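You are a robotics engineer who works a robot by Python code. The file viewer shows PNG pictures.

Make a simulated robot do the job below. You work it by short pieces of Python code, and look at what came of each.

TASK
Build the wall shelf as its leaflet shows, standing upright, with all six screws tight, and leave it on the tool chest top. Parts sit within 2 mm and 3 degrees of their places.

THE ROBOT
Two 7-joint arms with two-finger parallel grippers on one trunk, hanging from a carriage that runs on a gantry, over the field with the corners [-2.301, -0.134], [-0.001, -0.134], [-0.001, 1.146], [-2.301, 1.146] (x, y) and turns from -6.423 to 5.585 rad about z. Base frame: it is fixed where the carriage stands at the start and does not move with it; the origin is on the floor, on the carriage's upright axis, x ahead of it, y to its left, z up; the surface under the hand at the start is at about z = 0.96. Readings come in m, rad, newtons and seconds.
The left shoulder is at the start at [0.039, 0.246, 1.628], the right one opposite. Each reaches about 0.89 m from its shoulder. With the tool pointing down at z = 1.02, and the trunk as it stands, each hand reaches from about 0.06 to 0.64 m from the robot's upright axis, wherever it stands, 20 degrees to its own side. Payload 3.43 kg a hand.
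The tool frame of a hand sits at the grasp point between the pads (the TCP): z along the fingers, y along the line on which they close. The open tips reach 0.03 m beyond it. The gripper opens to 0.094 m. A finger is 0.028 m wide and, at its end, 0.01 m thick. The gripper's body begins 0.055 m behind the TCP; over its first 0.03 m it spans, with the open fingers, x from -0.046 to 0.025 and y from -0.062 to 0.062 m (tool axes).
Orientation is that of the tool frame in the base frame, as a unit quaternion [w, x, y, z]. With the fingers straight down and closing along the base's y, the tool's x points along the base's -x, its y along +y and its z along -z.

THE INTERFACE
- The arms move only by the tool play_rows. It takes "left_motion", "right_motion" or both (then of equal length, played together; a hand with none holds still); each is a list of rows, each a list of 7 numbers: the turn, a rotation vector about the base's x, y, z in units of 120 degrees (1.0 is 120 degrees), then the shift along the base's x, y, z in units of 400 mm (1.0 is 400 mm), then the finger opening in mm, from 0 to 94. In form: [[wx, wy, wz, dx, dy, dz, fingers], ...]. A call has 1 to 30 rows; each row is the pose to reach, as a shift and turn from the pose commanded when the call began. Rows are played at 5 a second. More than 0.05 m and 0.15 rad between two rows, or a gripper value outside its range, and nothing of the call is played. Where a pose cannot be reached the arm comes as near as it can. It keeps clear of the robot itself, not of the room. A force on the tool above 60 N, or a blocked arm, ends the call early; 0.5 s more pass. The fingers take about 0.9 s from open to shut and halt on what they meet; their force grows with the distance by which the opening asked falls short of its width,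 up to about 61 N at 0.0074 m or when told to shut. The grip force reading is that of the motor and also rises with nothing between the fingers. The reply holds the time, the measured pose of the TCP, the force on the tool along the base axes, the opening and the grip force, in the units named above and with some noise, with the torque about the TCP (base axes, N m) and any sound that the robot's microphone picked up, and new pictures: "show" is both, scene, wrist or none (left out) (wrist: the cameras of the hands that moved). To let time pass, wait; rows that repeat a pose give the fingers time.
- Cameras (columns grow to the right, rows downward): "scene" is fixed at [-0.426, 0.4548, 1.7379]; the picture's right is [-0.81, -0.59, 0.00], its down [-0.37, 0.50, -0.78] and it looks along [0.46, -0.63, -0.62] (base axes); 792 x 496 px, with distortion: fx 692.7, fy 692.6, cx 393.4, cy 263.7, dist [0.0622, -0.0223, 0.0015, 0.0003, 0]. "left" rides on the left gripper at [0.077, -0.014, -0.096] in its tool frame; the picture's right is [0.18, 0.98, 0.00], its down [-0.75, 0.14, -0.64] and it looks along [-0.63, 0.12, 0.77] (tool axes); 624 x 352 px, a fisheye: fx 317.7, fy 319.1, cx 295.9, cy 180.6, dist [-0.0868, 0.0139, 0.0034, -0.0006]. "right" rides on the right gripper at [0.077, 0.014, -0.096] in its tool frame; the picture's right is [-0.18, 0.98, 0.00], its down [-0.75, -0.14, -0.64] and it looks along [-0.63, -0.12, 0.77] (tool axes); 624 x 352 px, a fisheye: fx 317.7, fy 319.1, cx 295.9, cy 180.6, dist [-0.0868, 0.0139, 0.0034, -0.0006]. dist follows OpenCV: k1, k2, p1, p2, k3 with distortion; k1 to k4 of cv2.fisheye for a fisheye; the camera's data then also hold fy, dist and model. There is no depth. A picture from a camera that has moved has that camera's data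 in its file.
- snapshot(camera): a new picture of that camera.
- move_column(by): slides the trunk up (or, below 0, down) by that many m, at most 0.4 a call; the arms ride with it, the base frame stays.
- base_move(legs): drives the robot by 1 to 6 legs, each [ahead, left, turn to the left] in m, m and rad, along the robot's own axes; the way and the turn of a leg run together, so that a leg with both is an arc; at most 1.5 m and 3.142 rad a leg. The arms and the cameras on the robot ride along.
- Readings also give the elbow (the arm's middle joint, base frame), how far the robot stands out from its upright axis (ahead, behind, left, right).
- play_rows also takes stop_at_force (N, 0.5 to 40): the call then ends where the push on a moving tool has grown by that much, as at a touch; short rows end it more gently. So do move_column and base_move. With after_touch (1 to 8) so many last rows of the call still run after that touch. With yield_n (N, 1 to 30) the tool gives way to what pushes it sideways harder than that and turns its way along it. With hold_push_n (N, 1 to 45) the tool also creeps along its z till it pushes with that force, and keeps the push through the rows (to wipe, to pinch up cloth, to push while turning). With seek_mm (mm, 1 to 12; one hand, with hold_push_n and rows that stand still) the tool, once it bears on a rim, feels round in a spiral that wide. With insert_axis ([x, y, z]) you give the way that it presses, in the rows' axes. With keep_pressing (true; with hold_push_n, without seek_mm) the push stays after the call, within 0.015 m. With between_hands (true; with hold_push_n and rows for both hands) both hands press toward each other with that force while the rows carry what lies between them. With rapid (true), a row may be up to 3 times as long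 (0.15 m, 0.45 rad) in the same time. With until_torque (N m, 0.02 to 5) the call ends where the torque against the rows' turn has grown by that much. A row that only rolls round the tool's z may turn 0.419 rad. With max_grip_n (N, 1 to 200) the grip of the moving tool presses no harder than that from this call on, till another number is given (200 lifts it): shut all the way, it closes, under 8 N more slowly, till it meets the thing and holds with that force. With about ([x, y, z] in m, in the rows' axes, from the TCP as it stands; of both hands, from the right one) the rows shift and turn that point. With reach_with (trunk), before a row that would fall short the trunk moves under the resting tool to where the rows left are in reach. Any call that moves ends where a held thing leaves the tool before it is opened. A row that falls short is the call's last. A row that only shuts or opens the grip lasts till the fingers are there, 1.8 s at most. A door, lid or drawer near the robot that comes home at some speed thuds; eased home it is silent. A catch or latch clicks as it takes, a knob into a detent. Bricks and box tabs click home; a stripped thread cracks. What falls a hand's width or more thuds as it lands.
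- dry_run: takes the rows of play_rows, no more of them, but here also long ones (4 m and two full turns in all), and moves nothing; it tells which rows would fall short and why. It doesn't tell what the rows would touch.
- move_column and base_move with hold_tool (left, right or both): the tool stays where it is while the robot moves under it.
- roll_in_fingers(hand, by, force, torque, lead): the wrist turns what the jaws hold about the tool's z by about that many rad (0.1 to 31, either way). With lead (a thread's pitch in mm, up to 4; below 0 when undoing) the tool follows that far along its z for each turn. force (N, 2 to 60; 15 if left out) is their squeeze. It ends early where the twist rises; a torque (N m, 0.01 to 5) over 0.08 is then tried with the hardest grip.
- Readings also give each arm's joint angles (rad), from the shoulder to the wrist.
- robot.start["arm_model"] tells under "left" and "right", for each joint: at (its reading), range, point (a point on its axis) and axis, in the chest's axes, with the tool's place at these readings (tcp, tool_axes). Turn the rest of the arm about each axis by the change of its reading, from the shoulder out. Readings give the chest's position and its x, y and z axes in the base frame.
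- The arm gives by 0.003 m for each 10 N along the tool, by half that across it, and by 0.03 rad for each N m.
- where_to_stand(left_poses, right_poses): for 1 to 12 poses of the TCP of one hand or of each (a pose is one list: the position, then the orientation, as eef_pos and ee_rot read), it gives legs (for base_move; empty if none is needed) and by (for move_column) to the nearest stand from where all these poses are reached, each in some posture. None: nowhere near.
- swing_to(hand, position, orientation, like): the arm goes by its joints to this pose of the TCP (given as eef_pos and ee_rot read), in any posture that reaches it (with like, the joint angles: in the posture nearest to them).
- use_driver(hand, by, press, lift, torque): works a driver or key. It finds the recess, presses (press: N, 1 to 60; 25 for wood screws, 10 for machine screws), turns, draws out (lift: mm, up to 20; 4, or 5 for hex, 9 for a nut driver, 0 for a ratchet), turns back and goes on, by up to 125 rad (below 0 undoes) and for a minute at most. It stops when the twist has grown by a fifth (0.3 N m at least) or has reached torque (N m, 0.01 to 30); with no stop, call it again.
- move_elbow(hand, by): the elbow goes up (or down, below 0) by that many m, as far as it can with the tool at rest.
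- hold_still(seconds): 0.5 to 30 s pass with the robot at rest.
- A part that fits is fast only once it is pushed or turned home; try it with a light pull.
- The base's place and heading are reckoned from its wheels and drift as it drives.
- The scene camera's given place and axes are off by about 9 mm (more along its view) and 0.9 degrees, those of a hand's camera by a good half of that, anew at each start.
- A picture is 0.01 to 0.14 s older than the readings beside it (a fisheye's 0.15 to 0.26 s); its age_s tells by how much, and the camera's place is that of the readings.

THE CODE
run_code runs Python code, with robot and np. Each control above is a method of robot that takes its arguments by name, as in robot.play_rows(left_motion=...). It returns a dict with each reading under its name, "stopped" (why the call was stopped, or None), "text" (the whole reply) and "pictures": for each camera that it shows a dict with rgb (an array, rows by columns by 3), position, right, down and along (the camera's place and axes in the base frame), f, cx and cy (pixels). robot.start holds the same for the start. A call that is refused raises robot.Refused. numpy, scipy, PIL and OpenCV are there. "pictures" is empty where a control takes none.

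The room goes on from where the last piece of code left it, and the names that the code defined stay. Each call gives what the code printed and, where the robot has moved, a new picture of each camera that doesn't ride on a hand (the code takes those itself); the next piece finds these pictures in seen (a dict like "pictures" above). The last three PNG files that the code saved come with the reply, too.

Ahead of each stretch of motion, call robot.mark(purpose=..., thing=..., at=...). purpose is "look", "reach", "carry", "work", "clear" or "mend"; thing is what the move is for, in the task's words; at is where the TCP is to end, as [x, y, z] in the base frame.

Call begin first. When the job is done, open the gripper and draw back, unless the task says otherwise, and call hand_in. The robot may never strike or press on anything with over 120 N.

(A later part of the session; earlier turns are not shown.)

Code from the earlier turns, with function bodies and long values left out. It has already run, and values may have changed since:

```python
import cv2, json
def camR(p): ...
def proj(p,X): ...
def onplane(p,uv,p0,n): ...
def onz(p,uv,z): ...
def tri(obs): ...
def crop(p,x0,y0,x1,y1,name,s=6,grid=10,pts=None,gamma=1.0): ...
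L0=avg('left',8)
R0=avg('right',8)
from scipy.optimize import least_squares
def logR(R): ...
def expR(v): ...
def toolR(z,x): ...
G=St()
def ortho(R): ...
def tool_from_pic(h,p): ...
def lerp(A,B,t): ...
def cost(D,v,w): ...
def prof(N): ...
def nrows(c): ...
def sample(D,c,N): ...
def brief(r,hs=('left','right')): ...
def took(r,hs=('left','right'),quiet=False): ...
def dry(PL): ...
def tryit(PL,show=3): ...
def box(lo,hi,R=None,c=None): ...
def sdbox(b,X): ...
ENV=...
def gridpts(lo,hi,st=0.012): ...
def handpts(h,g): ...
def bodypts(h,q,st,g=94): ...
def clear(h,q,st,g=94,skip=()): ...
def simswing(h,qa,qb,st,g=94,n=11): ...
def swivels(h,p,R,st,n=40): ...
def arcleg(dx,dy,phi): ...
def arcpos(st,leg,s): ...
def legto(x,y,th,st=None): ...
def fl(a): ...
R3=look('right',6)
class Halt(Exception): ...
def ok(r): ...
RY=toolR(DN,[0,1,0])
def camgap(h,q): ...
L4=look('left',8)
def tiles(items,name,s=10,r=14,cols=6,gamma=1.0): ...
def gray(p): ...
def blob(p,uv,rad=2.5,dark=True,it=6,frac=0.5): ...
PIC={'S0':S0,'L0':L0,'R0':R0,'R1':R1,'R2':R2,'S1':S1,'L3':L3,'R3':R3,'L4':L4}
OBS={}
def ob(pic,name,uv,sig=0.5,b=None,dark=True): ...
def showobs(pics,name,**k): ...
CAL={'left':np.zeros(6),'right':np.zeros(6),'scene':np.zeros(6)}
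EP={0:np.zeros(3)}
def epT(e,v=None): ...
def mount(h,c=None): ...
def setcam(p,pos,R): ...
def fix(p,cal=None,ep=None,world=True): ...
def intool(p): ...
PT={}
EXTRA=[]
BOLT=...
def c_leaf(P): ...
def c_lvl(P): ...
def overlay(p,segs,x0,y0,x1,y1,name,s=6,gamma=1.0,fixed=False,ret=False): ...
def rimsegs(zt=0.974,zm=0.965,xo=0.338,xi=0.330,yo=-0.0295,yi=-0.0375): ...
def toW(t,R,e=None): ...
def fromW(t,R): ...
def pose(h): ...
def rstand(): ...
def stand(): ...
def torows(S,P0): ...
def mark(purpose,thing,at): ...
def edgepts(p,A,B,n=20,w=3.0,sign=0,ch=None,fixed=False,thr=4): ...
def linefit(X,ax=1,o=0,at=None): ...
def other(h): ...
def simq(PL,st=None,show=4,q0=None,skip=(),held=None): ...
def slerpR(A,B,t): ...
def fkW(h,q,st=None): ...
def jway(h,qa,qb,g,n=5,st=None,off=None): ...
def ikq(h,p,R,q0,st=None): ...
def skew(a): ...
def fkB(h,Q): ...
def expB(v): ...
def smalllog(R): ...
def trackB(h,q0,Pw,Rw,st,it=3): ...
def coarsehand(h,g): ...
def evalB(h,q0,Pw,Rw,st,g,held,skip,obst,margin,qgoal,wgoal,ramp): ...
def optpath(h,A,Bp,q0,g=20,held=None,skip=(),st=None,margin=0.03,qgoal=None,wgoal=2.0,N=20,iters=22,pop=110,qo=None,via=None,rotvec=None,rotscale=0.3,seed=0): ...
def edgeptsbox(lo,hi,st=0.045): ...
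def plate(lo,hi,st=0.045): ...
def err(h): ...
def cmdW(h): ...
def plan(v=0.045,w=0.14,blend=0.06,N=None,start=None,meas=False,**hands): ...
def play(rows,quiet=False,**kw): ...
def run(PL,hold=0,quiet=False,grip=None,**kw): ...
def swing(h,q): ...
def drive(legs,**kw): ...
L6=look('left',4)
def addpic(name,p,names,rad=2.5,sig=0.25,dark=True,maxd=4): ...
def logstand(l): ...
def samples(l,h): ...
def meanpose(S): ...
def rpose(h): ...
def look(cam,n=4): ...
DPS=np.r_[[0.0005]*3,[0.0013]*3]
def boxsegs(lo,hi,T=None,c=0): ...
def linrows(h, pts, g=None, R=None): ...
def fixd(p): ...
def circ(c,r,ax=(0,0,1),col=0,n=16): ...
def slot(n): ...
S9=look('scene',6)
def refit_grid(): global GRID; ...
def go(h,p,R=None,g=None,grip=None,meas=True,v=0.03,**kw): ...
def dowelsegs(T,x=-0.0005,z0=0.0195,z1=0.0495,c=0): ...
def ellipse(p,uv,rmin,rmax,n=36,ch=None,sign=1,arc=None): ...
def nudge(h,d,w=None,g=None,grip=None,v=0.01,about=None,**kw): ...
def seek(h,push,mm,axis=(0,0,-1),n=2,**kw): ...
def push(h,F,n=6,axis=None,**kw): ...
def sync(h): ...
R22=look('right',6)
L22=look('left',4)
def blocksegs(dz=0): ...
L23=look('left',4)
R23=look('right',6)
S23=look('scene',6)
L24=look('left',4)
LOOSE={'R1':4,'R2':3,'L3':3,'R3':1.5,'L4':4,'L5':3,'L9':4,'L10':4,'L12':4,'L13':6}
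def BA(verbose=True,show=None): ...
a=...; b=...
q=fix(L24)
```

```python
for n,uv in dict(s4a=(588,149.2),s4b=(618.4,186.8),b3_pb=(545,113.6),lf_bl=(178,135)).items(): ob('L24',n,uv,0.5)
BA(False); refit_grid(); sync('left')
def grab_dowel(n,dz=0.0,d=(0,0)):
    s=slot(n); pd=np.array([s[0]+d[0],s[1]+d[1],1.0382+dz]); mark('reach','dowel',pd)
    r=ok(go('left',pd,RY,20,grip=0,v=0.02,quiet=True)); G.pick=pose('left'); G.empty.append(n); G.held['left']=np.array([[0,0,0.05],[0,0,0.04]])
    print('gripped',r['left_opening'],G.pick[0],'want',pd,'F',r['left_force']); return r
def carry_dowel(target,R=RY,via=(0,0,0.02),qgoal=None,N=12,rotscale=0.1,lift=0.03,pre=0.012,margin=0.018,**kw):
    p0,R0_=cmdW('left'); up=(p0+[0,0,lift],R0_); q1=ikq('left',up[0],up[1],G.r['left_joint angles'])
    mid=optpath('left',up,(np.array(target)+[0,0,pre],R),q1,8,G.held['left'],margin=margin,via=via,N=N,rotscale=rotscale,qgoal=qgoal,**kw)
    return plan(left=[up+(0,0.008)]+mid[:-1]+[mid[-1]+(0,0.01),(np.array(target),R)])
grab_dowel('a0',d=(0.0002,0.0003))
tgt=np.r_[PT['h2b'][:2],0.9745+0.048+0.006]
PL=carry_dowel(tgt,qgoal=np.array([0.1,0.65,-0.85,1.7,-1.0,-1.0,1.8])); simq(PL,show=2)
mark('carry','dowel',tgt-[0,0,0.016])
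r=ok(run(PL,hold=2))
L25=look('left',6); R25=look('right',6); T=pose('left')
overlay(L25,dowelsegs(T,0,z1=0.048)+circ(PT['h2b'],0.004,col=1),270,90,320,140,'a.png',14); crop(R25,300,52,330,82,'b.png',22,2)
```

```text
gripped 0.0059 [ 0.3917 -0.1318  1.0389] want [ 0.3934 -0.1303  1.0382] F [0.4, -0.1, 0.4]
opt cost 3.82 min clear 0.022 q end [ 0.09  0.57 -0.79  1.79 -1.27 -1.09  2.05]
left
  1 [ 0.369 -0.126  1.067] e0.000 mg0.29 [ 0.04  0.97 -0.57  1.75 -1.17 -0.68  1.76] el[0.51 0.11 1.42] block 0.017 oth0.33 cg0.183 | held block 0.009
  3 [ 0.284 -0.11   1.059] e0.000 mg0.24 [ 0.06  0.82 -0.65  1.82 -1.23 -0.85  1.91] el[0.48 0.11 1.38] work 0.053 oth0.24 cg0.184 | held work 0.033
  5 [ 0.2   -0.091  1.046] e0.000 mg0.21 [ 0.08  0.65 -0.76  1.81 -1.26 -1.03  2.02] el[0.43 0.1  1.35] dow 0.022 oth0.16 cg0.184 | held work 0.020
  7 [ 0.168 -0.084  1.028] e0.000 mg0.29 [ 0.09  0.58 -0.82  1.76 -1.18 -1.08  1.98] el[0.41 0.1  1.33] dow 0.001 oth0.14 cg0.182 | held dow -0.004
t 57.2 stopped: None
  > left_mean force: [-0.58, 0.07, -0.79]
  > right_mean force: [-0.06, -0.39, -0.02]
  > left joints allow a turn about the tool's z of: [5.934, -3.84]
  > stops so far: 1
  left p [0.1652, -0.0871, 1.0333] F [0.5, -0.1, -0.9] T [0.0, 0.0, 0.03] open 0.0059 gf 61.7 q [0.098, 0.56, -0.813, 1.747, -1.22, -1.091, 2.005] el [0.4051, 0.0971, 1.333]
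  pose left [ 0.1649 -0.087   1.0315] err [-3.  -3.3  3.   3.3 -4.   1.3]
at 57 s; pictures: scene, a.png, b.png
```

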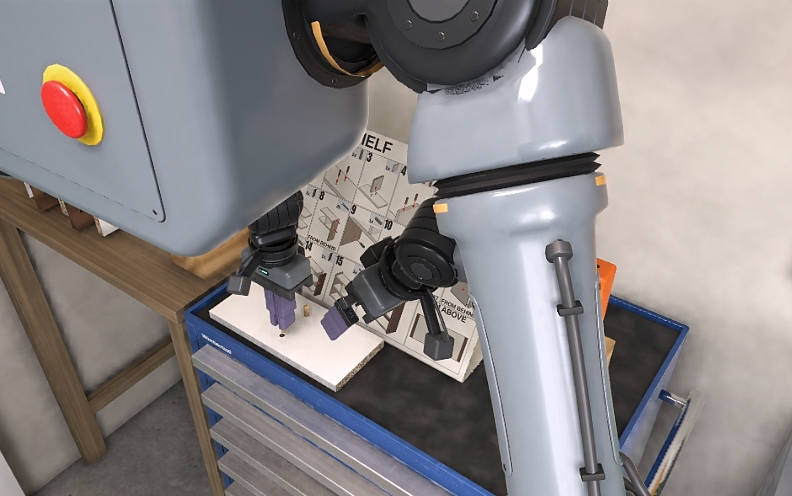

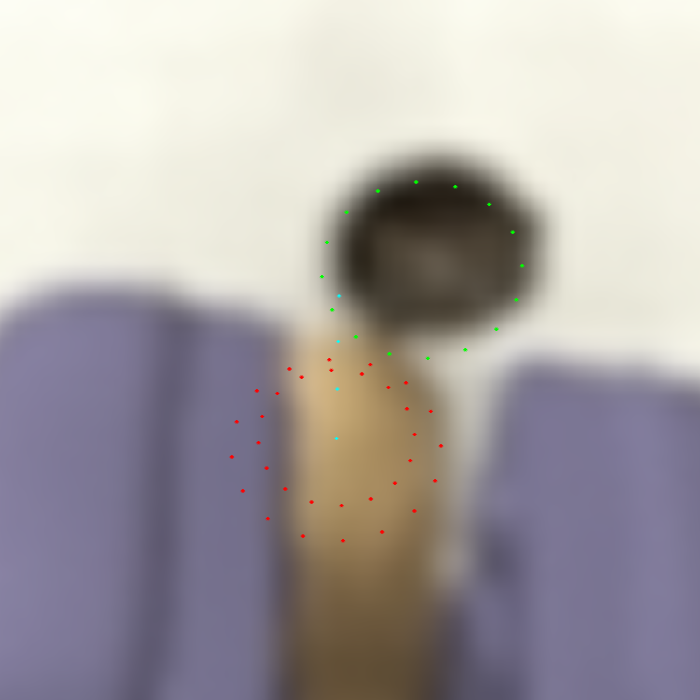

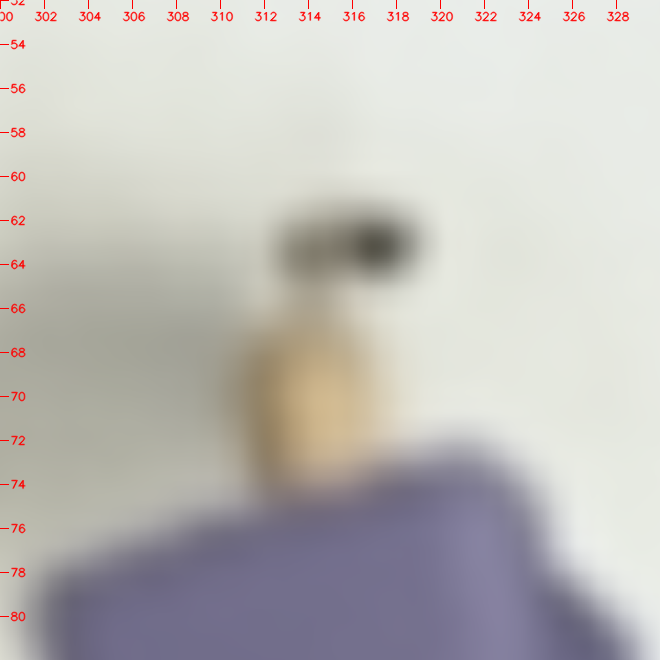

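```python
def dowel_tip(p,z1):
    # near silhouette of the dowel's end -> tool x of its axis
    q=intool(p); u0=proj(q,[0.002,0,z1])[0]; a=np.clip(p['rgb'],0,255); g=(a[...,0]-a[...,2]).astype(np.float32)
    vs=np.arange(u0[1]-12,u0[1]+12,0.1).astype(np.float32); pr=np.mean([cv2.remap(g,np.full_like(vs,u0[0]+k)[None],vs[None],cv2.INTER_CUBIC)[0] for k in(-1,0,1,2)],0)
    d=pr[20:]-pr[:-20]; v=vs[10:-10][np.argmax(d)]; X=onplane(q,[u0[0]+0.5,v],[0,0,z1-0.0008],[0,0,1])[0]; return X[0]-0.0038,v
z1=0.030+0.030-(1.0197-(G.pick[0][2]-0.030)); xd,v=dowel_tip(L25,z1); print(z1,xd,v)
c,ax=ellipse(L25,(301.3,107.7),4,10,arc=(-3.3,0.9)); print(c,ax)
T=toW(*L25['tool']); hw=onz(fix(L25),(301.3,107.7),0.9745)[0]; tip=T[0]+T[1]@[xd,0.0003,z1]; print(hw,tip,(hw-tip)*1000)
```

```text
0.0491668278092951 0.0005373763361523321 113.96079
[301.202 107.91 ] (12.566640853881836, 14.71213436126709)
[ 0.1684 -0.0824  0.9745] [ 0.1654 -0.0863  0.9824] [ 2.9939  3.8351 -7.872 ]
at 57 s; pictures: none, as the robot has not moved
```

```python
def plan(v=0.045,w=0.14,blend=0.06,N=None,start=None,meas=False,acc=0.4,dec=0.3,**hands):
    # waypoint: (p,R,grip[,blend[,speed of the leg that leads to it]])
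    D={};TT={};P0={}
    for h,W in hands.items():
        if start: P0[h]=start[h]
        else: p,R=pose(h) if meas else cmdW(h); P0[h]=(np.array(p,float),R,float(G.grip[h]))
        WW=[P0[h]+(0,v)]
        for x in W:
            x=list(x)+[None]*(5-len(x)); WW.append((np.array(WW[-1][0] if x[0] is None else x[0],float),WW[-1][1] if x[1] is None else x[1],WW[-1][2] if x[2] is None else x[2],blend if x[3] is None else x[3],v if x[4] is None else x[4]))
        def sl(A,B): return max(np.linalg.norm(B[0]-A[0]),0.3*np.linalg.norm(logR(B[1]@A[1].T)),1e-6)
        out=[WW[0][:3]]; V=[]; cur=WW[0][:3]
        for i in range(1,len(WW)):
            n=int(np.clip(sl(WW[i-1],WW[i])/0.004,3,30))
            if i<len(WW)-1:
                a=min(0.5,WW[i][3]/sl(WW[i-1],WW[i])); b=min(0.5,WW[i][3]/sl(WW[i],WW[i+1])); A=lerp(WW[i-1],WW[i],1-a); B=lerp(WW[i],WW[i+1],b)
                seg=[lerp(cur,A,t) for t in np.linspace(0,1,n+1)[1:]]; out+=seg; V+=[WW[i][4]]*n
                seg=[lerp(lerp(A,WW[i],t),lerp(WW[i],B,t),t) for t in np.linspace(0,1,7)[1:]]; out+=seg; V+=[min(WW[i][4],WW[i+1][4])]*6; cur=B
            else: out+=[lerp(cur,WW[i],t) for t in np.linspace(0,1,n+1)[1:]]; V+=[WW[i][4]]*n
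        dp=np.array([np.linalg.norm(B[0]-A[0]) for A,B in zip(out[:-1],out[1:])]); dr=np.array([np.linalg.norm(logR(B[1]@A[1].T)) for A,B in zip(out[:-1],out[1:])]); dg=np.abs(np.diff([o[2] for o in out]))
        ds=np.maximum.reduce([dp/0.045,dr/0.14,dg/25,np.full(len(dp),1e-9)]); tmin=np.maximum.reduce([dp/np.array(V),dr/w,dg/25,np.full(len(dp),1e-9)]); u=np.minimum(ds/tmin,1)
        u[ds<1e-7]=1; un=np.r_[0.1,np.minimum(u[:-1],u[1:]),0.03]
        for i in range(1,len(un)): un[i]=min(un[i],np.sqrt(un[i-1]**2+2*acc*ds[i-1]))
        for i in range(len(un)-2,-1,-1): un[i]=min(un[i],np.sqrt(un[i+1]**2+2*dec*ds[i]))
        TT[h]=np.r_[0,np.cumsum(np.maximum(2*ds/(un[:-1]+un[1:]),1e-9))]; D[h]=out
    N=max([int(np.ceil(TT[h][-1]-0.001)) for h in hands]+[N or 1]); res={}
    for h in hands:
        c=TT[h]; S=[]
        for x in np.linspace(0,c[-1],N+1)[1:]:
            i=min(max(np.searchsorted(c,x),1),len(c)-1); S.append(lerp(D[h][i-1],D[h][i],min(1,(x-c[i-1])/(c[i]-c[i-1]))))
        res[h]=(P0[h],S)
    return res
mark('work','dowel',tgt-[0,0,0.016])
r=ok(nudge('left',[0.003,0.0035,-0.0055]))
r=seek('left',20,3)
L26=look('left',4); crop(L26,250,80,340,160,'a.png',6)
```

```text
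t 57.9 stopped: None
  > left joints allow a turn about the tool's z of: [5.934, -3.84]
  > stops so far: 1
  left p [0.1684, -0.0825, 1.0257] F [0.4, -0.1, 0.3] T [-0.03, -0.01, 0.02] open 0.0059 gf 60.9 q [0.089, 0.576, -0.826, 1.747, -1.169, -1.08, 1.97] el [0.4094, 0.0992, 1.3343]
  pose left [ 0.1682 -0.0827  1.0257] err [-2.7 -2.6  2.7  4.1 -2.9  1.8]
t 75.0 stopped: None
  > left_mean force: [0.0, 0.11, 7.93]
  > right_mean force: [-0.05, -0.06, -0.03]
  > left joints allow a turn about the tool's z of: [5.934, -3.84]
  > the left tool went since the first touch: [-0.0034, 0.0001, -0.0004]
  > stops so far: 1
  left p [0.165, -0.0824, 1.0236] F [1.1, -1.0, 6.6] T [-0.13, -0.03, 0.02] open 0.0059 gf 60.6 q [0.07, 0.565, -0.815, 1.744, -1.14, -1.098, 1.922] el [0.406, 0.1058, 1.3287]
  moved [-3.5 -0.2 -2.4] now [ 0.1648 -0.0829  1.0233]
at 75 s; pictures: scene, a.png
```

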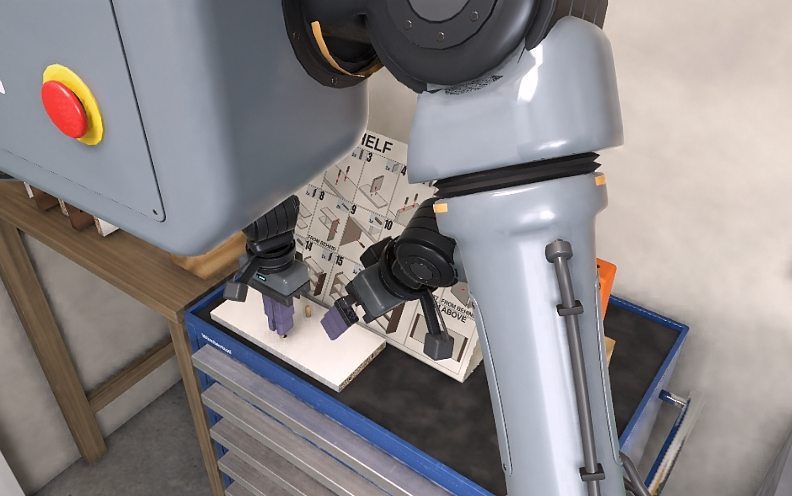

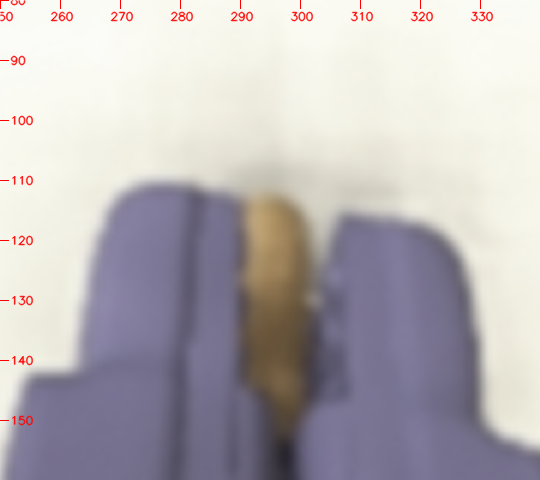

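```python
R26=look('right',4)
mark('mend','dowel',pose('left')[0])
r=ok(nudge('left',[0,0,0.0045],hold=2))
L27=look('left',6); R27=look('right',6)
crop(R26,300,52,330,82,'c.png',20,2); crop(L27,270,90,320,140,'a.png',14,4); crop(R27,300,52,330,82,'b.png',20,2)
```

```text
t 75.7 stopped: None
  > left_mean force: [-0.02, 0.13, 0.15]
  > right_mean force: [0.14, 0.22, -0.12]
  > left joints allow a turn about the tool's z of: [5.934, -3.84]
  > stops so far: 1
  left p [0.1658, -0.0797, 1.0271] F [0.1, -0.7, -0.1] T [0.03, 0.01, -0.02] open 0.0059 gf 60.9 q [0.061, 0.567, -0.799, 1.758, -1.164, -1.101, 1.948] el [0.4048, 0.1072, 1.3299]
  pose left [ 0.1661 -0.0802  1.0273] err [ 1.3  2.7 -0.5  1.1  1.3 13.4]
at 76 s; pictures: scene, c.png, a.png, b.png
```

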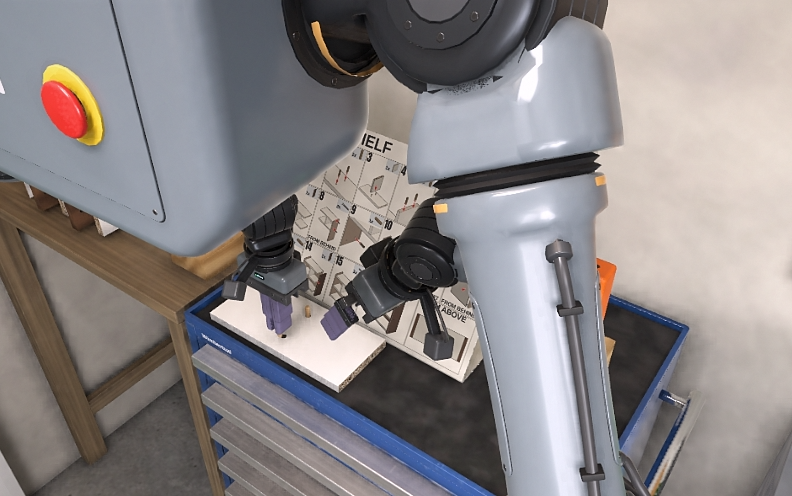

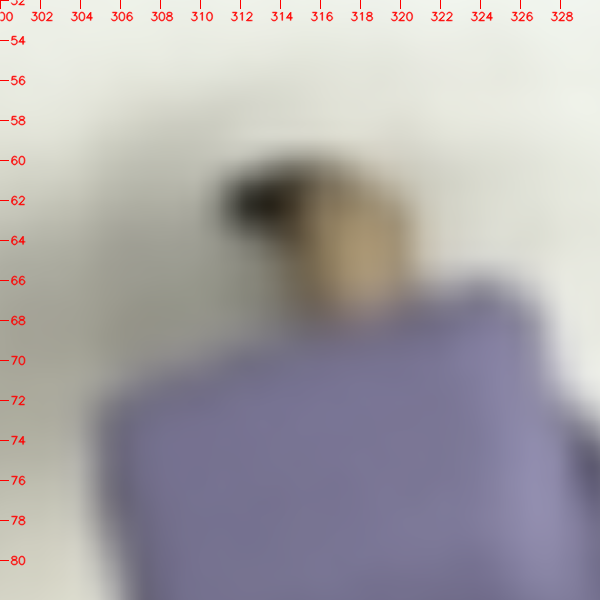

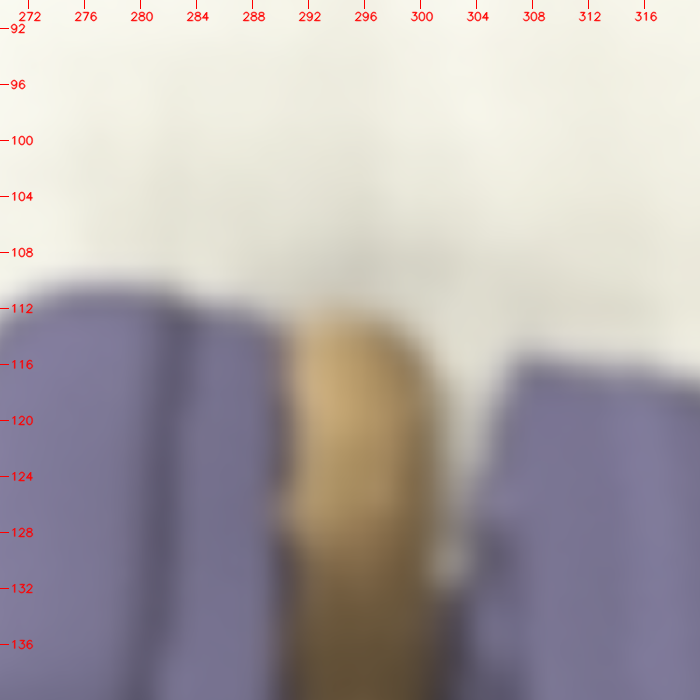

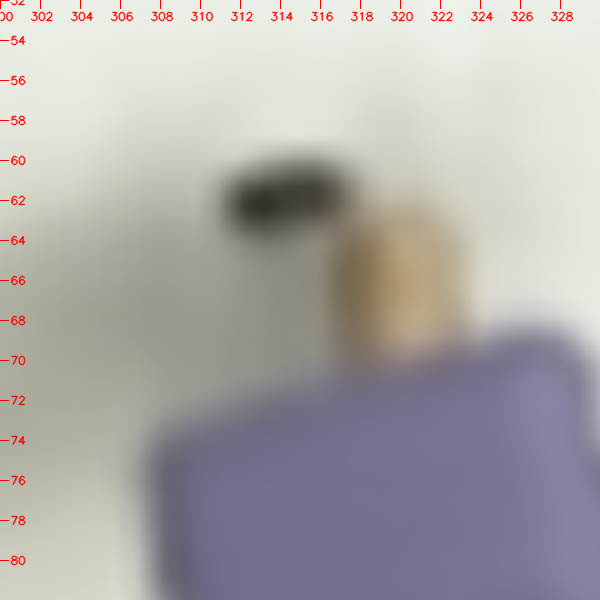

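```python
r=ok(nudge('left',[-0.0012,-0.0062,-0.001],hold=2))
L28=look('left',6); R28=look('right',6)
crop(L28,276,96,316,136,'a.png',18,2); crop(R28,300,52,330,82,'b.png',22,2)
```

```text
t 76.6 stopped: None
  > left_mean force: [-0.09, -0.27, -0.16]
  > right_mean force: [-0.19, -0.03, -0.23]
  > left joints allow a turn about the tool's z of: [5.934, -3.84]
  > stops so far: 1
  left p [0.1641, -0.0857, 1.0252] F [-0.2, 0.2, -1.3] T [-0.02, 0.02, -0.01] open 0.0059 gf 61.5 q [0.073, 0.555, -0.801, 1.737, -1.161, -1.1, 1.937] el [0.4028, 0.1009, 1.3294]
  pose left [ 0.1643 -0.0855  1.0247] err [ 0.7  3.6 -2.2  1.4  0.8 12.5]
at 77 s; pictures: scene, a.png, b.png
```

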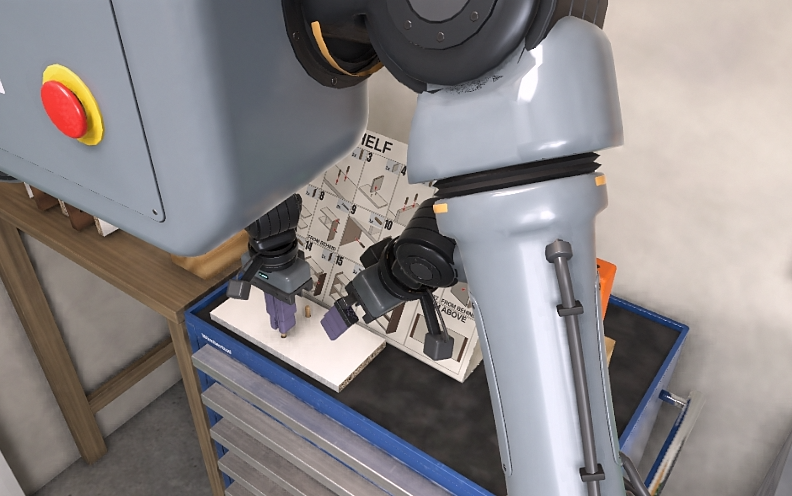

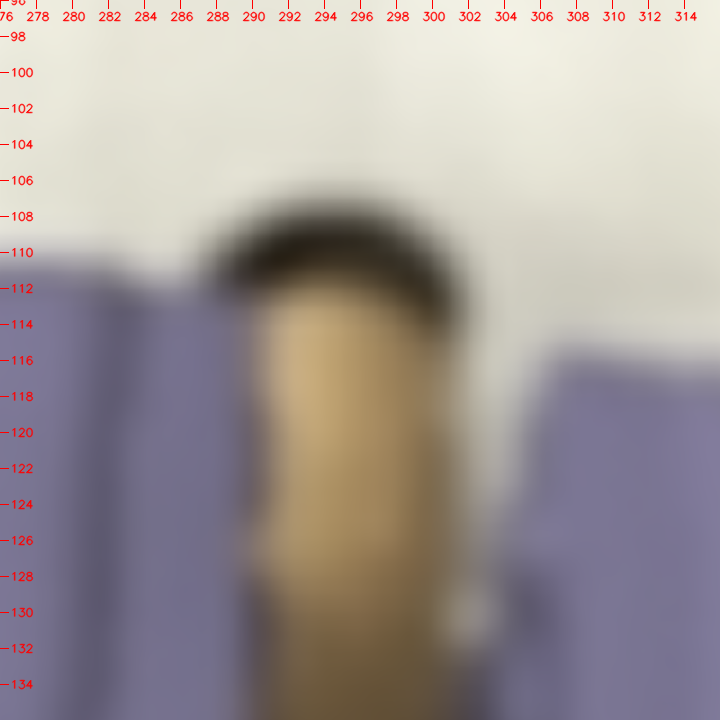

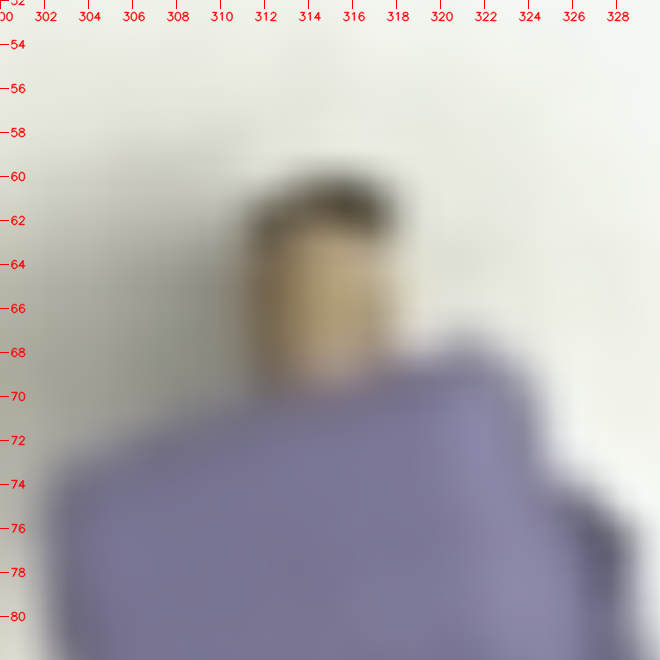

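```python
mark('work','dowel',pose('left')[0]-[0,0,0.012])
r=seek('left',20,2)
L29=look('left',4); crop(L29,250,80,340,160,'a.png',6)
```

```text
t 82.9 stopped: stopped in row 2 (left hand): it sank and bears again, or is held from two sides; the commanded pose is now the measured one
  > left_mean force: [0.45, 0.95, 10.41]
  > right_mean force: [0.04, 0.04, 0.03]
  > left joints allow a turn about the tool's z of: [5.76, -3.665]
  > the left tool went since the first touch: [0.0015, 0.0016, -0.0135]
  > stops so far: 1
  > stopped in row 2 (left hand): it sank and bears again, or is held from two sides; the commanded pose is now the measured one
  left p [0.166, -0.0849, 1.0056] F [-0.4, 0.1, -0.4] T [-0.05, 0.05, 0.0] open 0.0059 gf 61.2 q [0.077, 0.565, -0.845, 1.686, -1.028, -1.07, 1.836] el [0.4038, 0.1023, 1.3316]
  moved [  1.6   0.  -19.6] now [ 0.1659 -0.0855  1.0051]
at 83 s; pictures: scene, a.png
```

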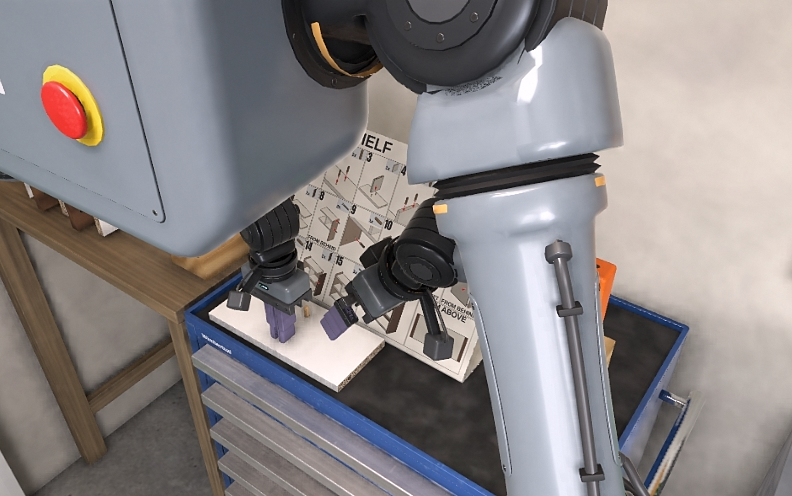

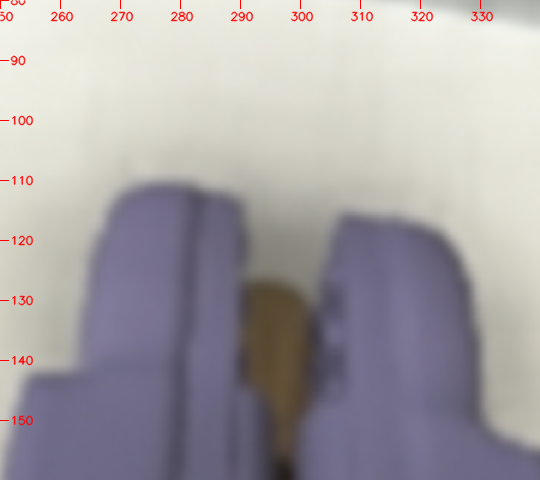

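```python
def pulltest(h,d=(0,0,0.0045)):
    p0,_=cmdW(h); r=run(linrows(h,[(p0+np.array(d),0.0025)]),hold=2,quiet=True); print('pull: mean force',r.get(h+'_mean force'),'pose',pose(h)[0]); return r
r=pulltest('left')
def divsegs(x0=0.567,y1=-0.1615,z0=0.9655,D=0.117,L=0.12,t=0.015,h=(0.0295,0.0875)):
    return boxsegs([x0,y1-L,z0],[x0+t,y1,z0+D])+sum([circ([x0+t/2,y1,z0+k],0.004,(0,1,0),1) for k in h],[])
overlay(fixd(L4),divsegs(),300,50,400,240,'a.png',6,fixed=True); overlay(fixd(L24),divsegs(),430,150,580,340,'b.png',6,fixed=True); overlay(fixd(L6),divsegs(),335,0,480,250,'c.png',5,fixed=True)
```

```text
pull: mean force [-0.26, 0.64, -2.88] pose [ 0.1647 -0.0851  1.0088]
at 84 s; pictures: scene, a.png, b.png, c.png
```

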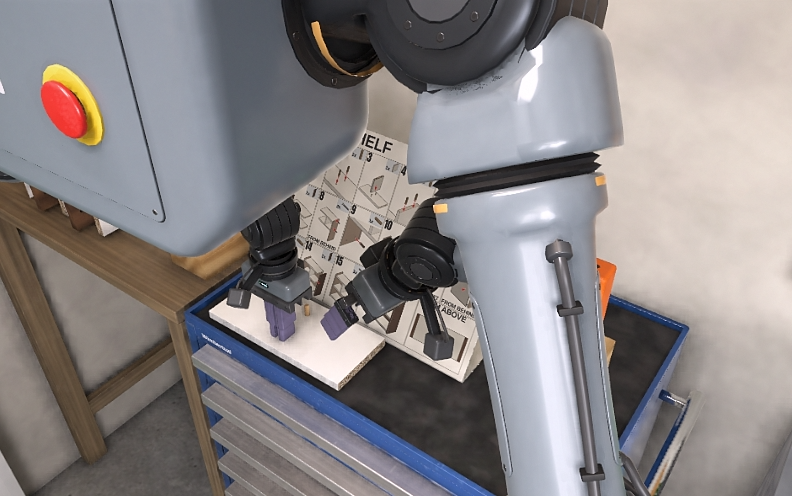

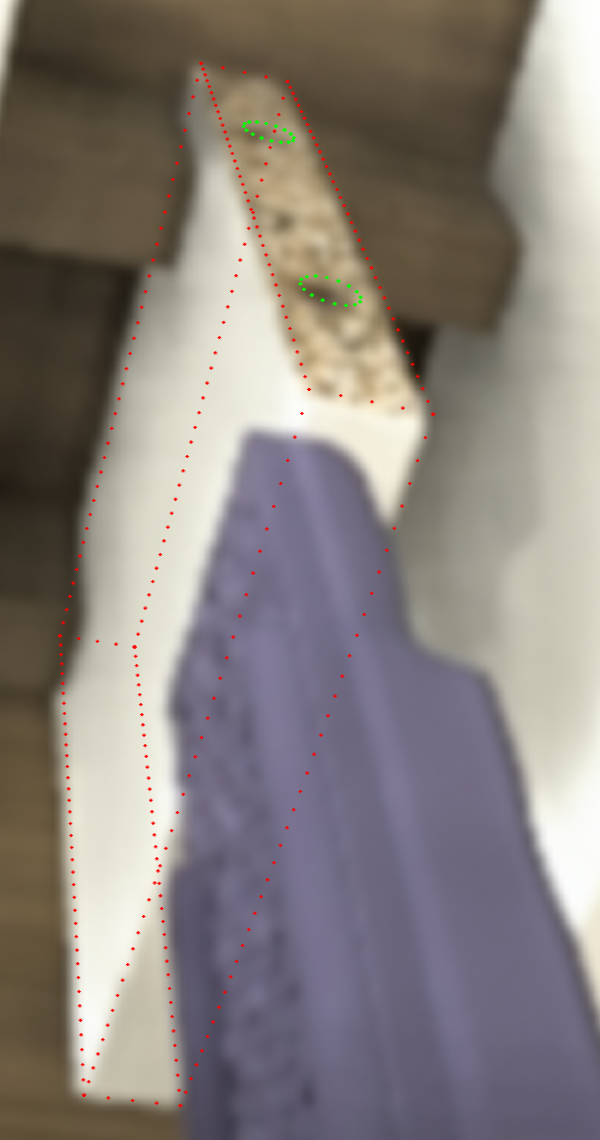

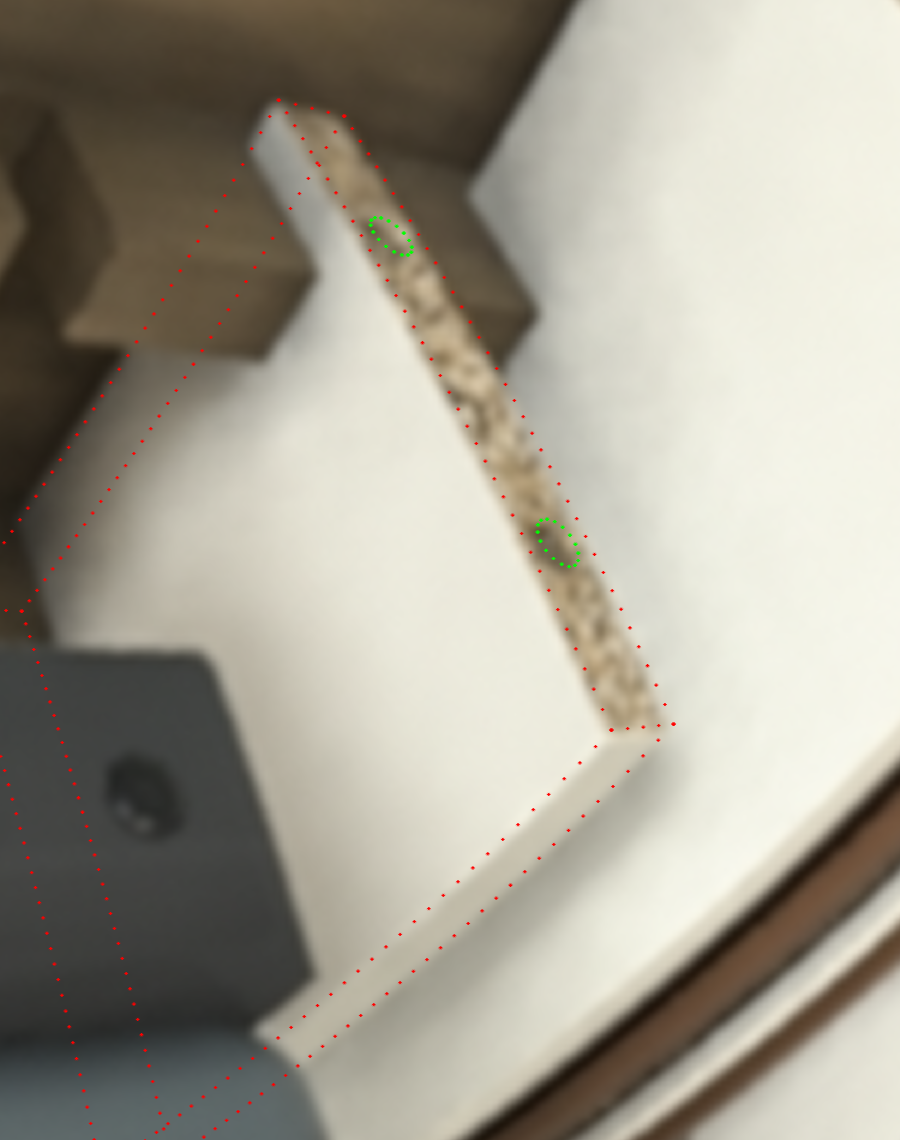

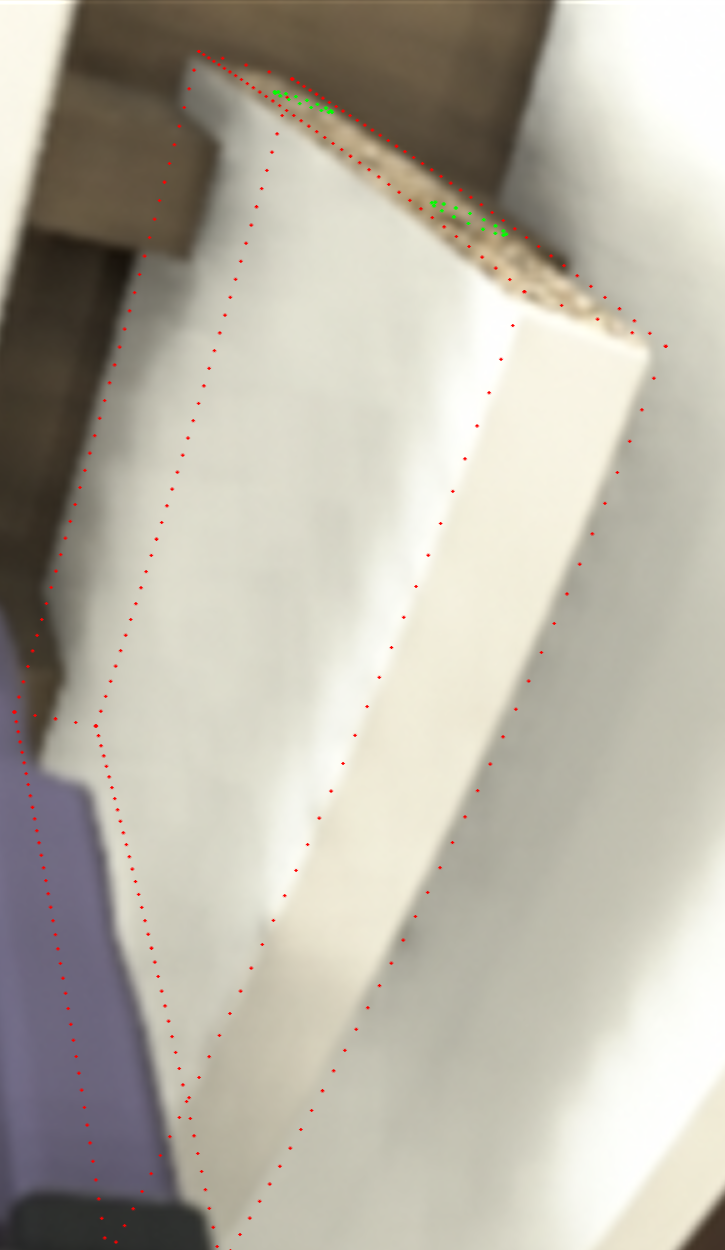

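```python
def release(h,d=(0,0,-0.0045),g=22):
    p0,R0_=cmdW(h); G.held[h]=None; d=np.array(d,float); g0=G.grip[h]
    return ok(run({h:((p0,R0_,g0),[(p0+d*0.5,R0_,g0),(p0+d,R0_,g0),(p0+d,R0_,g)])},quiet=True))
mark('clear','dowel',pose('left')[0]+[0,0,0.04])
r=release('left',(0,0.001,-0.004),26)
a=np.radians(15); RDg=toolR([0,np.sin(a),-np.cos(a)],[0,1,0]); pDg=np.array([0.5735,-0.217,1.061])
for q,mg,el in swivels('left',pDg,RDg,stand()): print(q,mg,el)
RDp=toolR([0,-np.cos(a),-np.sin(a)],[0,0,-1]); pDp=np.array([0.166,-0.078,1.055])
print('place')
for q,mg,el in swivels('left',pDp,RDp,stand()): print(q,mg,el)
p0,R0_=cmdW('left'); up=(p0+[0,0,0.034],R0_); q1=ikq('left',up[0],up[1],G.r['left_joint angles'])
ENV['rack']=box([0.62,-0.372,0.9],[0.80,-0.07,1.098]); ENV['div']=box([0.566,-0.282,0.9],[0.582,-0.161,1.083])
hov=pDg+[0,0,0.075]
mid=optpath('left',up,(hov,RDg),q1,32,None,margin=0.022,via=[0,0,0.04],N=16)
PL=plan(left=[up+(26,0.008)]+[m+(32,) for m in mid]); qs=simq(PL,show=2)
```

```text
[ 0.801   0.2904  0.9099  0.3968  1.2751 -0.8792 -1.9782] 0.19093681185615008 [ 0.371  -0.0985  1.4204]
[ 0.5431  0.2922  0.426   0.6645  1.0487 -1.4263 -1.5821] 0.41739313013533574 [ 0.3583 -0.0477  1.3678]
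[ 0.3477  0.3207  0.3882  0.9271  0.4284 -1.6037 -0.964 ] 0.4034368585251642 [0.3642 0.0072 1.3387]
[ 0.3189  0.3278  0.4301  0.9634  0.1613 -1.6159 -0.7336] 0.3912670868157677 [0.3672 0.0165 1.336 ]
[ 1.0368  0.3355  1.9019  0.486   1.2238  0.0907 -2.4886] 0.24227793527379626 [ 0.3907 -0.1181  1.461 ]
[ 0.9399  0.3428  1.459   0.3331  1.2998 -0.321  -2.2189] 0.1662417738161992 [ 0.3939 -0.1075  1.4484]
[ 0.3191  0.3644  0.5058  0.936  -0.3825 -1.6069 -0.2698] 0.40025447364641953 [0.3805 0.0197 1.3408]
[ 0.3447  0.404   0.5118  0.8701 -0.6458 -1.58   -0.033 ] 0.4271126319325189 [0.3931 0.0149 1.3494]
[ 0.4523  0.5469  0.3215  0.6355 -1.0862 -1.3915  0.4361] 0.37985421152986376 [ 0.4313 -0.0056  1.385 ]
[ 0.6716  0.688  -0.3425  0.3953 -1.2772 -0.8683  0.7903] 0.1888830045821428 [ 0.4552 -0.0438  1.4359]
[ 0.8102  0.7036 -0.8477  0.3306 -1.3019 -0.4734  0.9559] 0.16416651824042328 [ 0.4504 -0.0664  1.4541]
[ 0.9113  0.7232 -1.3602  0.4058 -1.2724 -0.0708  1.1741] 0.1937266770835191 [ 0.4506 -0.0747  1.4647]
[ 1.2806  0.7391 -2.5345  0.8436 -0.7215  0.5578  1.9091] 0.031092342904433412 [ 0.4654 -0.0974  1.5278]
place
[-0.7747 -0.313   0.1674  1.5996 -0.3739  0.4451 -0.3725] 0.08842440781950067 [0.1335 0.3383 1.3745]
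[-0.7546  0.0457 -0.2917  1.6061  0.2681  0.4596  0.0105] 0.3973483673604751 [0.239  0.3482 1.3602]
[-0.605   0.2927 -0.6803  1.5585  0.7476  0.3485  0.2958] 0.5468867443719283 [0.313  0.3086 1.3423]
[-0.3762  0.4472 -1.0973  1.4875  1.1227  0.1561  0.5114] 0.34334492922360704 [0.358  0.246  1.3271]
[-0.2014  0.4939 -1.3887  1.4363  1.324  -0.0023  0.6166] 0.14210155763114396 [0.3719 0.2002 1.3199]
opt cost 4.50 min clear 0.025 q end [ 1.17  0.98 -1.75  0.94 -1.28  0.1   1.52]
left
  1 [ 0.169 -0.085  1.043] e0.000 mg0.21 [ 0.05  0.55 -0.76  1.8  -1.25 -1.16  2.01] el[0.4  0.11 1.33] dow 0.017 oth0.13 cg0.181 
  3 [ 0.194 -0.094  1.07 ] e0.000 mg0.48 [ 0.11  0.69 -0.97  1.95 -0.99 -1.38  1.99] el[0.44 0.1  1.35] dow 0.036 oth0.13 cg0.174 
  5 [ 0.264 -0.117  1.089] e0.000 mg0.47 [ 0.6   0.95 -1.61  2.04 -0.59 -1.3   2.01] el[0.5  0.02 1.44] work 0.074 oth0.19 cg0.177 
  7 [ 0.346 -0.146  1.097] e0.000 mg0.49 [ 0.81  1.16 -1.78  2.02 -0.46 -0.97  1.87] el[0.54 0.04 1.51] block 0.049 oth0.28 cg0.181 
  9 [ 0.427 -0.175  1.115] e0.000 mg0.61 [ 0.91  1.29 -1.7   1.9  -0.66 -0.64  1.87] el[0.56 0.05 1.55] block 0.058 oth0.38 cg0.186 
  11 [ 0.506 -0.2    1.134] e0.000 mg0.49 [ 1.03  1.26 -1.63  1.61 -0.97 -0.29  1.81] el[0.56 0.04 1.56] div 0.038 oth0.38 cg0.186 
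  13 [ 0.557 -0.213  1.137] e0.000 mg0.24 [ 1.11  1.09 -1.65  1.17 -1.22 -0.03  1.62] el[ 0.53 -0.02  1.54] div 0.022 oth0.38 cg0.182 
  15 [ 0.574 -0.217  1.136] e0.000 mg0.16 [ 1.14  0.98 -1.68  0.93 -1.31  0.06  1.5 ] el[ 0.51 -0.04  1.53] rack 0.021 oth0.38 cg0.178
at 85 s; pictures: scene
```

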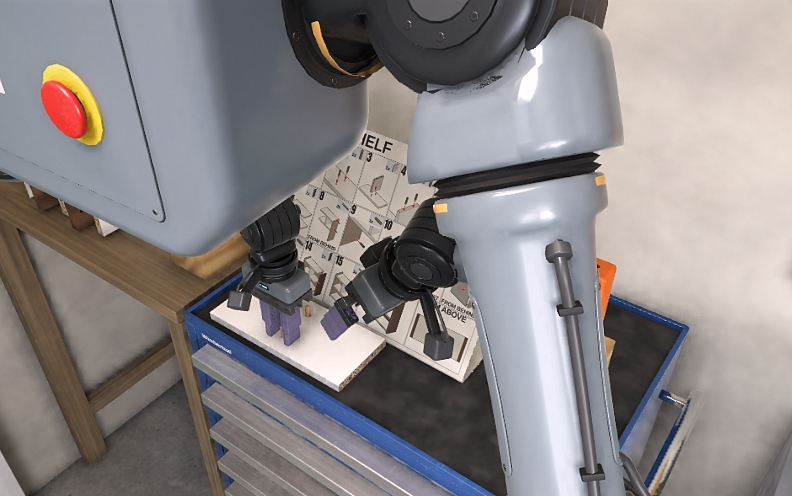

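```python
PLd=plan(left=[(pDg,RDg,32)],start={'left':(hov,RDg,32)}); q2=simq(PLd,show=1,q0=qs,skip=('div',))
# divider in the tool frame
def inT(T,X): return (np.atleast_2d(X)-T[0])@T[1]
Hd=inT((pDg,RDg),plate([0.566,-0.282,0.9655],[0.581,-0.162,1.0825],0.06))
upD=(pDg+[0,0,0.06],RDg); q3=ikq('left',*upD,q2['left'])
del ENV['div']; ENV['comb']=box([0.495,-0.27,0.9],[0.62,-0.17,1.005])
mid2=optpath('left',upD,(pDp+[0,0.0,0.02],RDp),q3,15,Hd,margin=0.022,via=[0,0.03,0.04],qgoal=np.array([-0.65,0.25,-0.6,1.6,0.6,0.3,0.25]))
PL2=plan(left=[upD+(0,0.01)]+mid2,start={'left':(pDg,RDg,0)}); simq(PL2,show=2,q0=q2,held={'left':Hd})
```

```text
left
  0 [ 0.574 -0.217  1.126] e0.000 mg0.18 [ 1.12  0.96 -1.69  0.89 -1.29  0.07  1.49] el[ 0.51 -0.05  1.53] rack 0.020 oth0.38 cg0.179 
  1 [ 0.574 -0.217  1.105] e0.000 mg0.22 [ 1.08  0.91 -1.7   0.81 -1.25  0.1   1.46] el[ 0.5  -0.06  1.51] rack 0.013 oth0.38 cg0.180 
  2 [ 0.574 -0.217  1.081] e0.000 mg0.26 [ 1.04  0.84 -1.73  0.69 -1.2   0.14  1.43] el[ 0.48 -0.07  1.5 ] rack 0.012 oth0.38 cg0.181 
  3 [ 0.574 -0.217  1.067] e0.000 mg0.29 [ 1.02  0.78 -1.74  0.6  -1.18  0.18  1.4 ] el[ 0.47 -0.07  1.49] rack 0.010 oth0.38 cg0.182 
  4 [ 0.574 -0.217  1.061] e0.000 mg0.30 [ 1.01  0.76 -1.76  0.56 -1.17  0.2   1.39] el[ 0.46 -0.08  1.48] rack 0.004 oth0.38 cg0.182 
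opt cost 6.58 min clear 0.024 q end [-0.62  0.34 -0.72  1.64  0.79  0.3   0.28]
left
  1 [ 0.574 -0.217  1.104] e0.000 mg0.22 [ 1.08  0.91 -1.69  0.8  -1.25  0.09  1.46] el[ 0.5  -0.06  1.51] rack 0.023 oth0.38 cg0.180 | held comb 0.009
  3 [ 0.566 -0.227  1.127] e0.000 mg0.27 [ 1.07  1.02 -1.6   0.9  -1.2   0.25  1.39] el[ 0.52 -0.03  1.53] rack 0.038 oth0.38 cg0.181 | held comb 0.020
  5 [ 0.555 -0.238  1.133] e0.000 mg0.36 [ 0.99  1.07 -1.53  0.87 -1.1   0.5   1.31] el[ 0.53 -0.01  1.53] rack 0.050 oth0.38 cg0.181 | held comb 0.026
  7 [ 0.54  -0.242  1.136] e0.000 mg0.48 [ 0.88  1.1  -1.44  0.84 -0.99  0.75  1.26] el[0.53 0.01 1.51] rack 0.041 oth0.38 cg0.177 | held block 0.026
  9 [ 0.513 -0.232  1.135] e0.000 mg0.69 [ 0.62  1.14 -1.22  0.93 -0.78  0.93  1.28] el[0.54 0.04 1.5 ] rack 0.033 oth0.38 cg0.173 | held block 0.034
  11 [ 0.463 -0.19   1.12 ] e0.000 mg1.08 [ 0.06  1.19 -0.79  1.2  -0.38  0.92  1.31] el[0.55 0.12 1.48] rack 0.042 oth0.38 cg0.172 | held block 0.031
  13 [ 0.405 -0.141  1.101] e0.000 mg0.77 [-0.38  1.13 -0.56  1.45  0.04  0.75  1.24] el[0.54 0.19 1.47] block 0.050 oth0.38 cg0.178 | held leaf 0.028
  15 [ 0.34  -0.108  1.088] e0.000 mg0.58 [-0.57  0.98 -0.55  1.61  0.33  0.54  1.02] el[0.51 0.24 1.44] block 0.051 oth0.33 cg0.185 | held leaf 0.025
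  17 [ 0.264 -0.09   1.08 ] e0.000 mg0.53 [-0.62  0.74 -0.62  1.7   0.54  0.34  0.71] el[0.45 0.28 1.4 ] rimF 0.066 oth0.23 cg0.189 | held leaf 0.026
  19 [ 0.193 -0.081  1.076] e0.000 mg0.54 [-0.61  0.46 -0.71  1.68  0.73  0.28  0.4 ] el[0.37 0.3  1.36] dow 0.059 oth0.14 cg0.190 | held leaf 0.028
  21 [ 0.166 -0.078  1.075] e0.000 mg0.55 [-0.6   0.35 -0.74  1.64  0.81  0.29  0.3 ] el[0.33 0.31 1.35] dow 0.057 oth0.11 cg0.191 | held leaf 0.031
at 85 s; pictures: none, as the robot has not moved
```

```python
mark('reach','divider',pDg)
r=ok(run(PL,hold=2))
L30=look('left',6); R30=look('right',6); S30=look('scene',6)
q=fix(L30)
for x in(0.566,0.581):
    e=edgepts(L30,[x,-0.17,1.0825],[x,-0.22,1.0825],20,5)
    if len(e)>5: print(linefit(onz(q,e,1.0825),1,0,-0.217))
sg=divsegs(0.566,-0.162)+boxsegs([0.621,-0.357,0.9655],[0.636,-0.087,1.0955],c=2)
overlay(L30,sg,0,0,624,352,'l.png',2.6)
qr=dict(fixd(PIC['R23']),rgb=R30['rgb']); crop(R30,260,50,330,105,'b.png',14,4)
```

```text
t 89.2 stopped: None
  > left_mean force: [0.19, 0.1, -0.01]
  > right_mean force: [0.24, -0.33, -0.2]
  > left joints allow a turn about the tool's z of: [4.712, -1.571]
  > stops so far: 1
  left p [0.5749, -0.2154, 1.1345] F [0.1, -0.1, 0.4] T [0.0, 0.0, -0.01] open 0.032 gf 0.0 q [1.105, 0.981, -1.62, 0.918, -1.33, 0.031, 1.477] el [0.5096, -0.04, 1.5317]
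  pose left [ 0.5741 -0.2162  1.1352] err [ 0.6  0.8 -0.8  2.7  0.7 -0.7]
(np.float64(0.5642607701549128), np.float64(0.004731864612072787), np.float64(9.146268300563909e-05), np.int64(20))
(np.float64(0.5822404481409148), np.float64(-0.003017778538883863), np.float64(7.100531003918924e-05), np.int64(20))
at 89 s; pictures: scene, l.png, b.png
```

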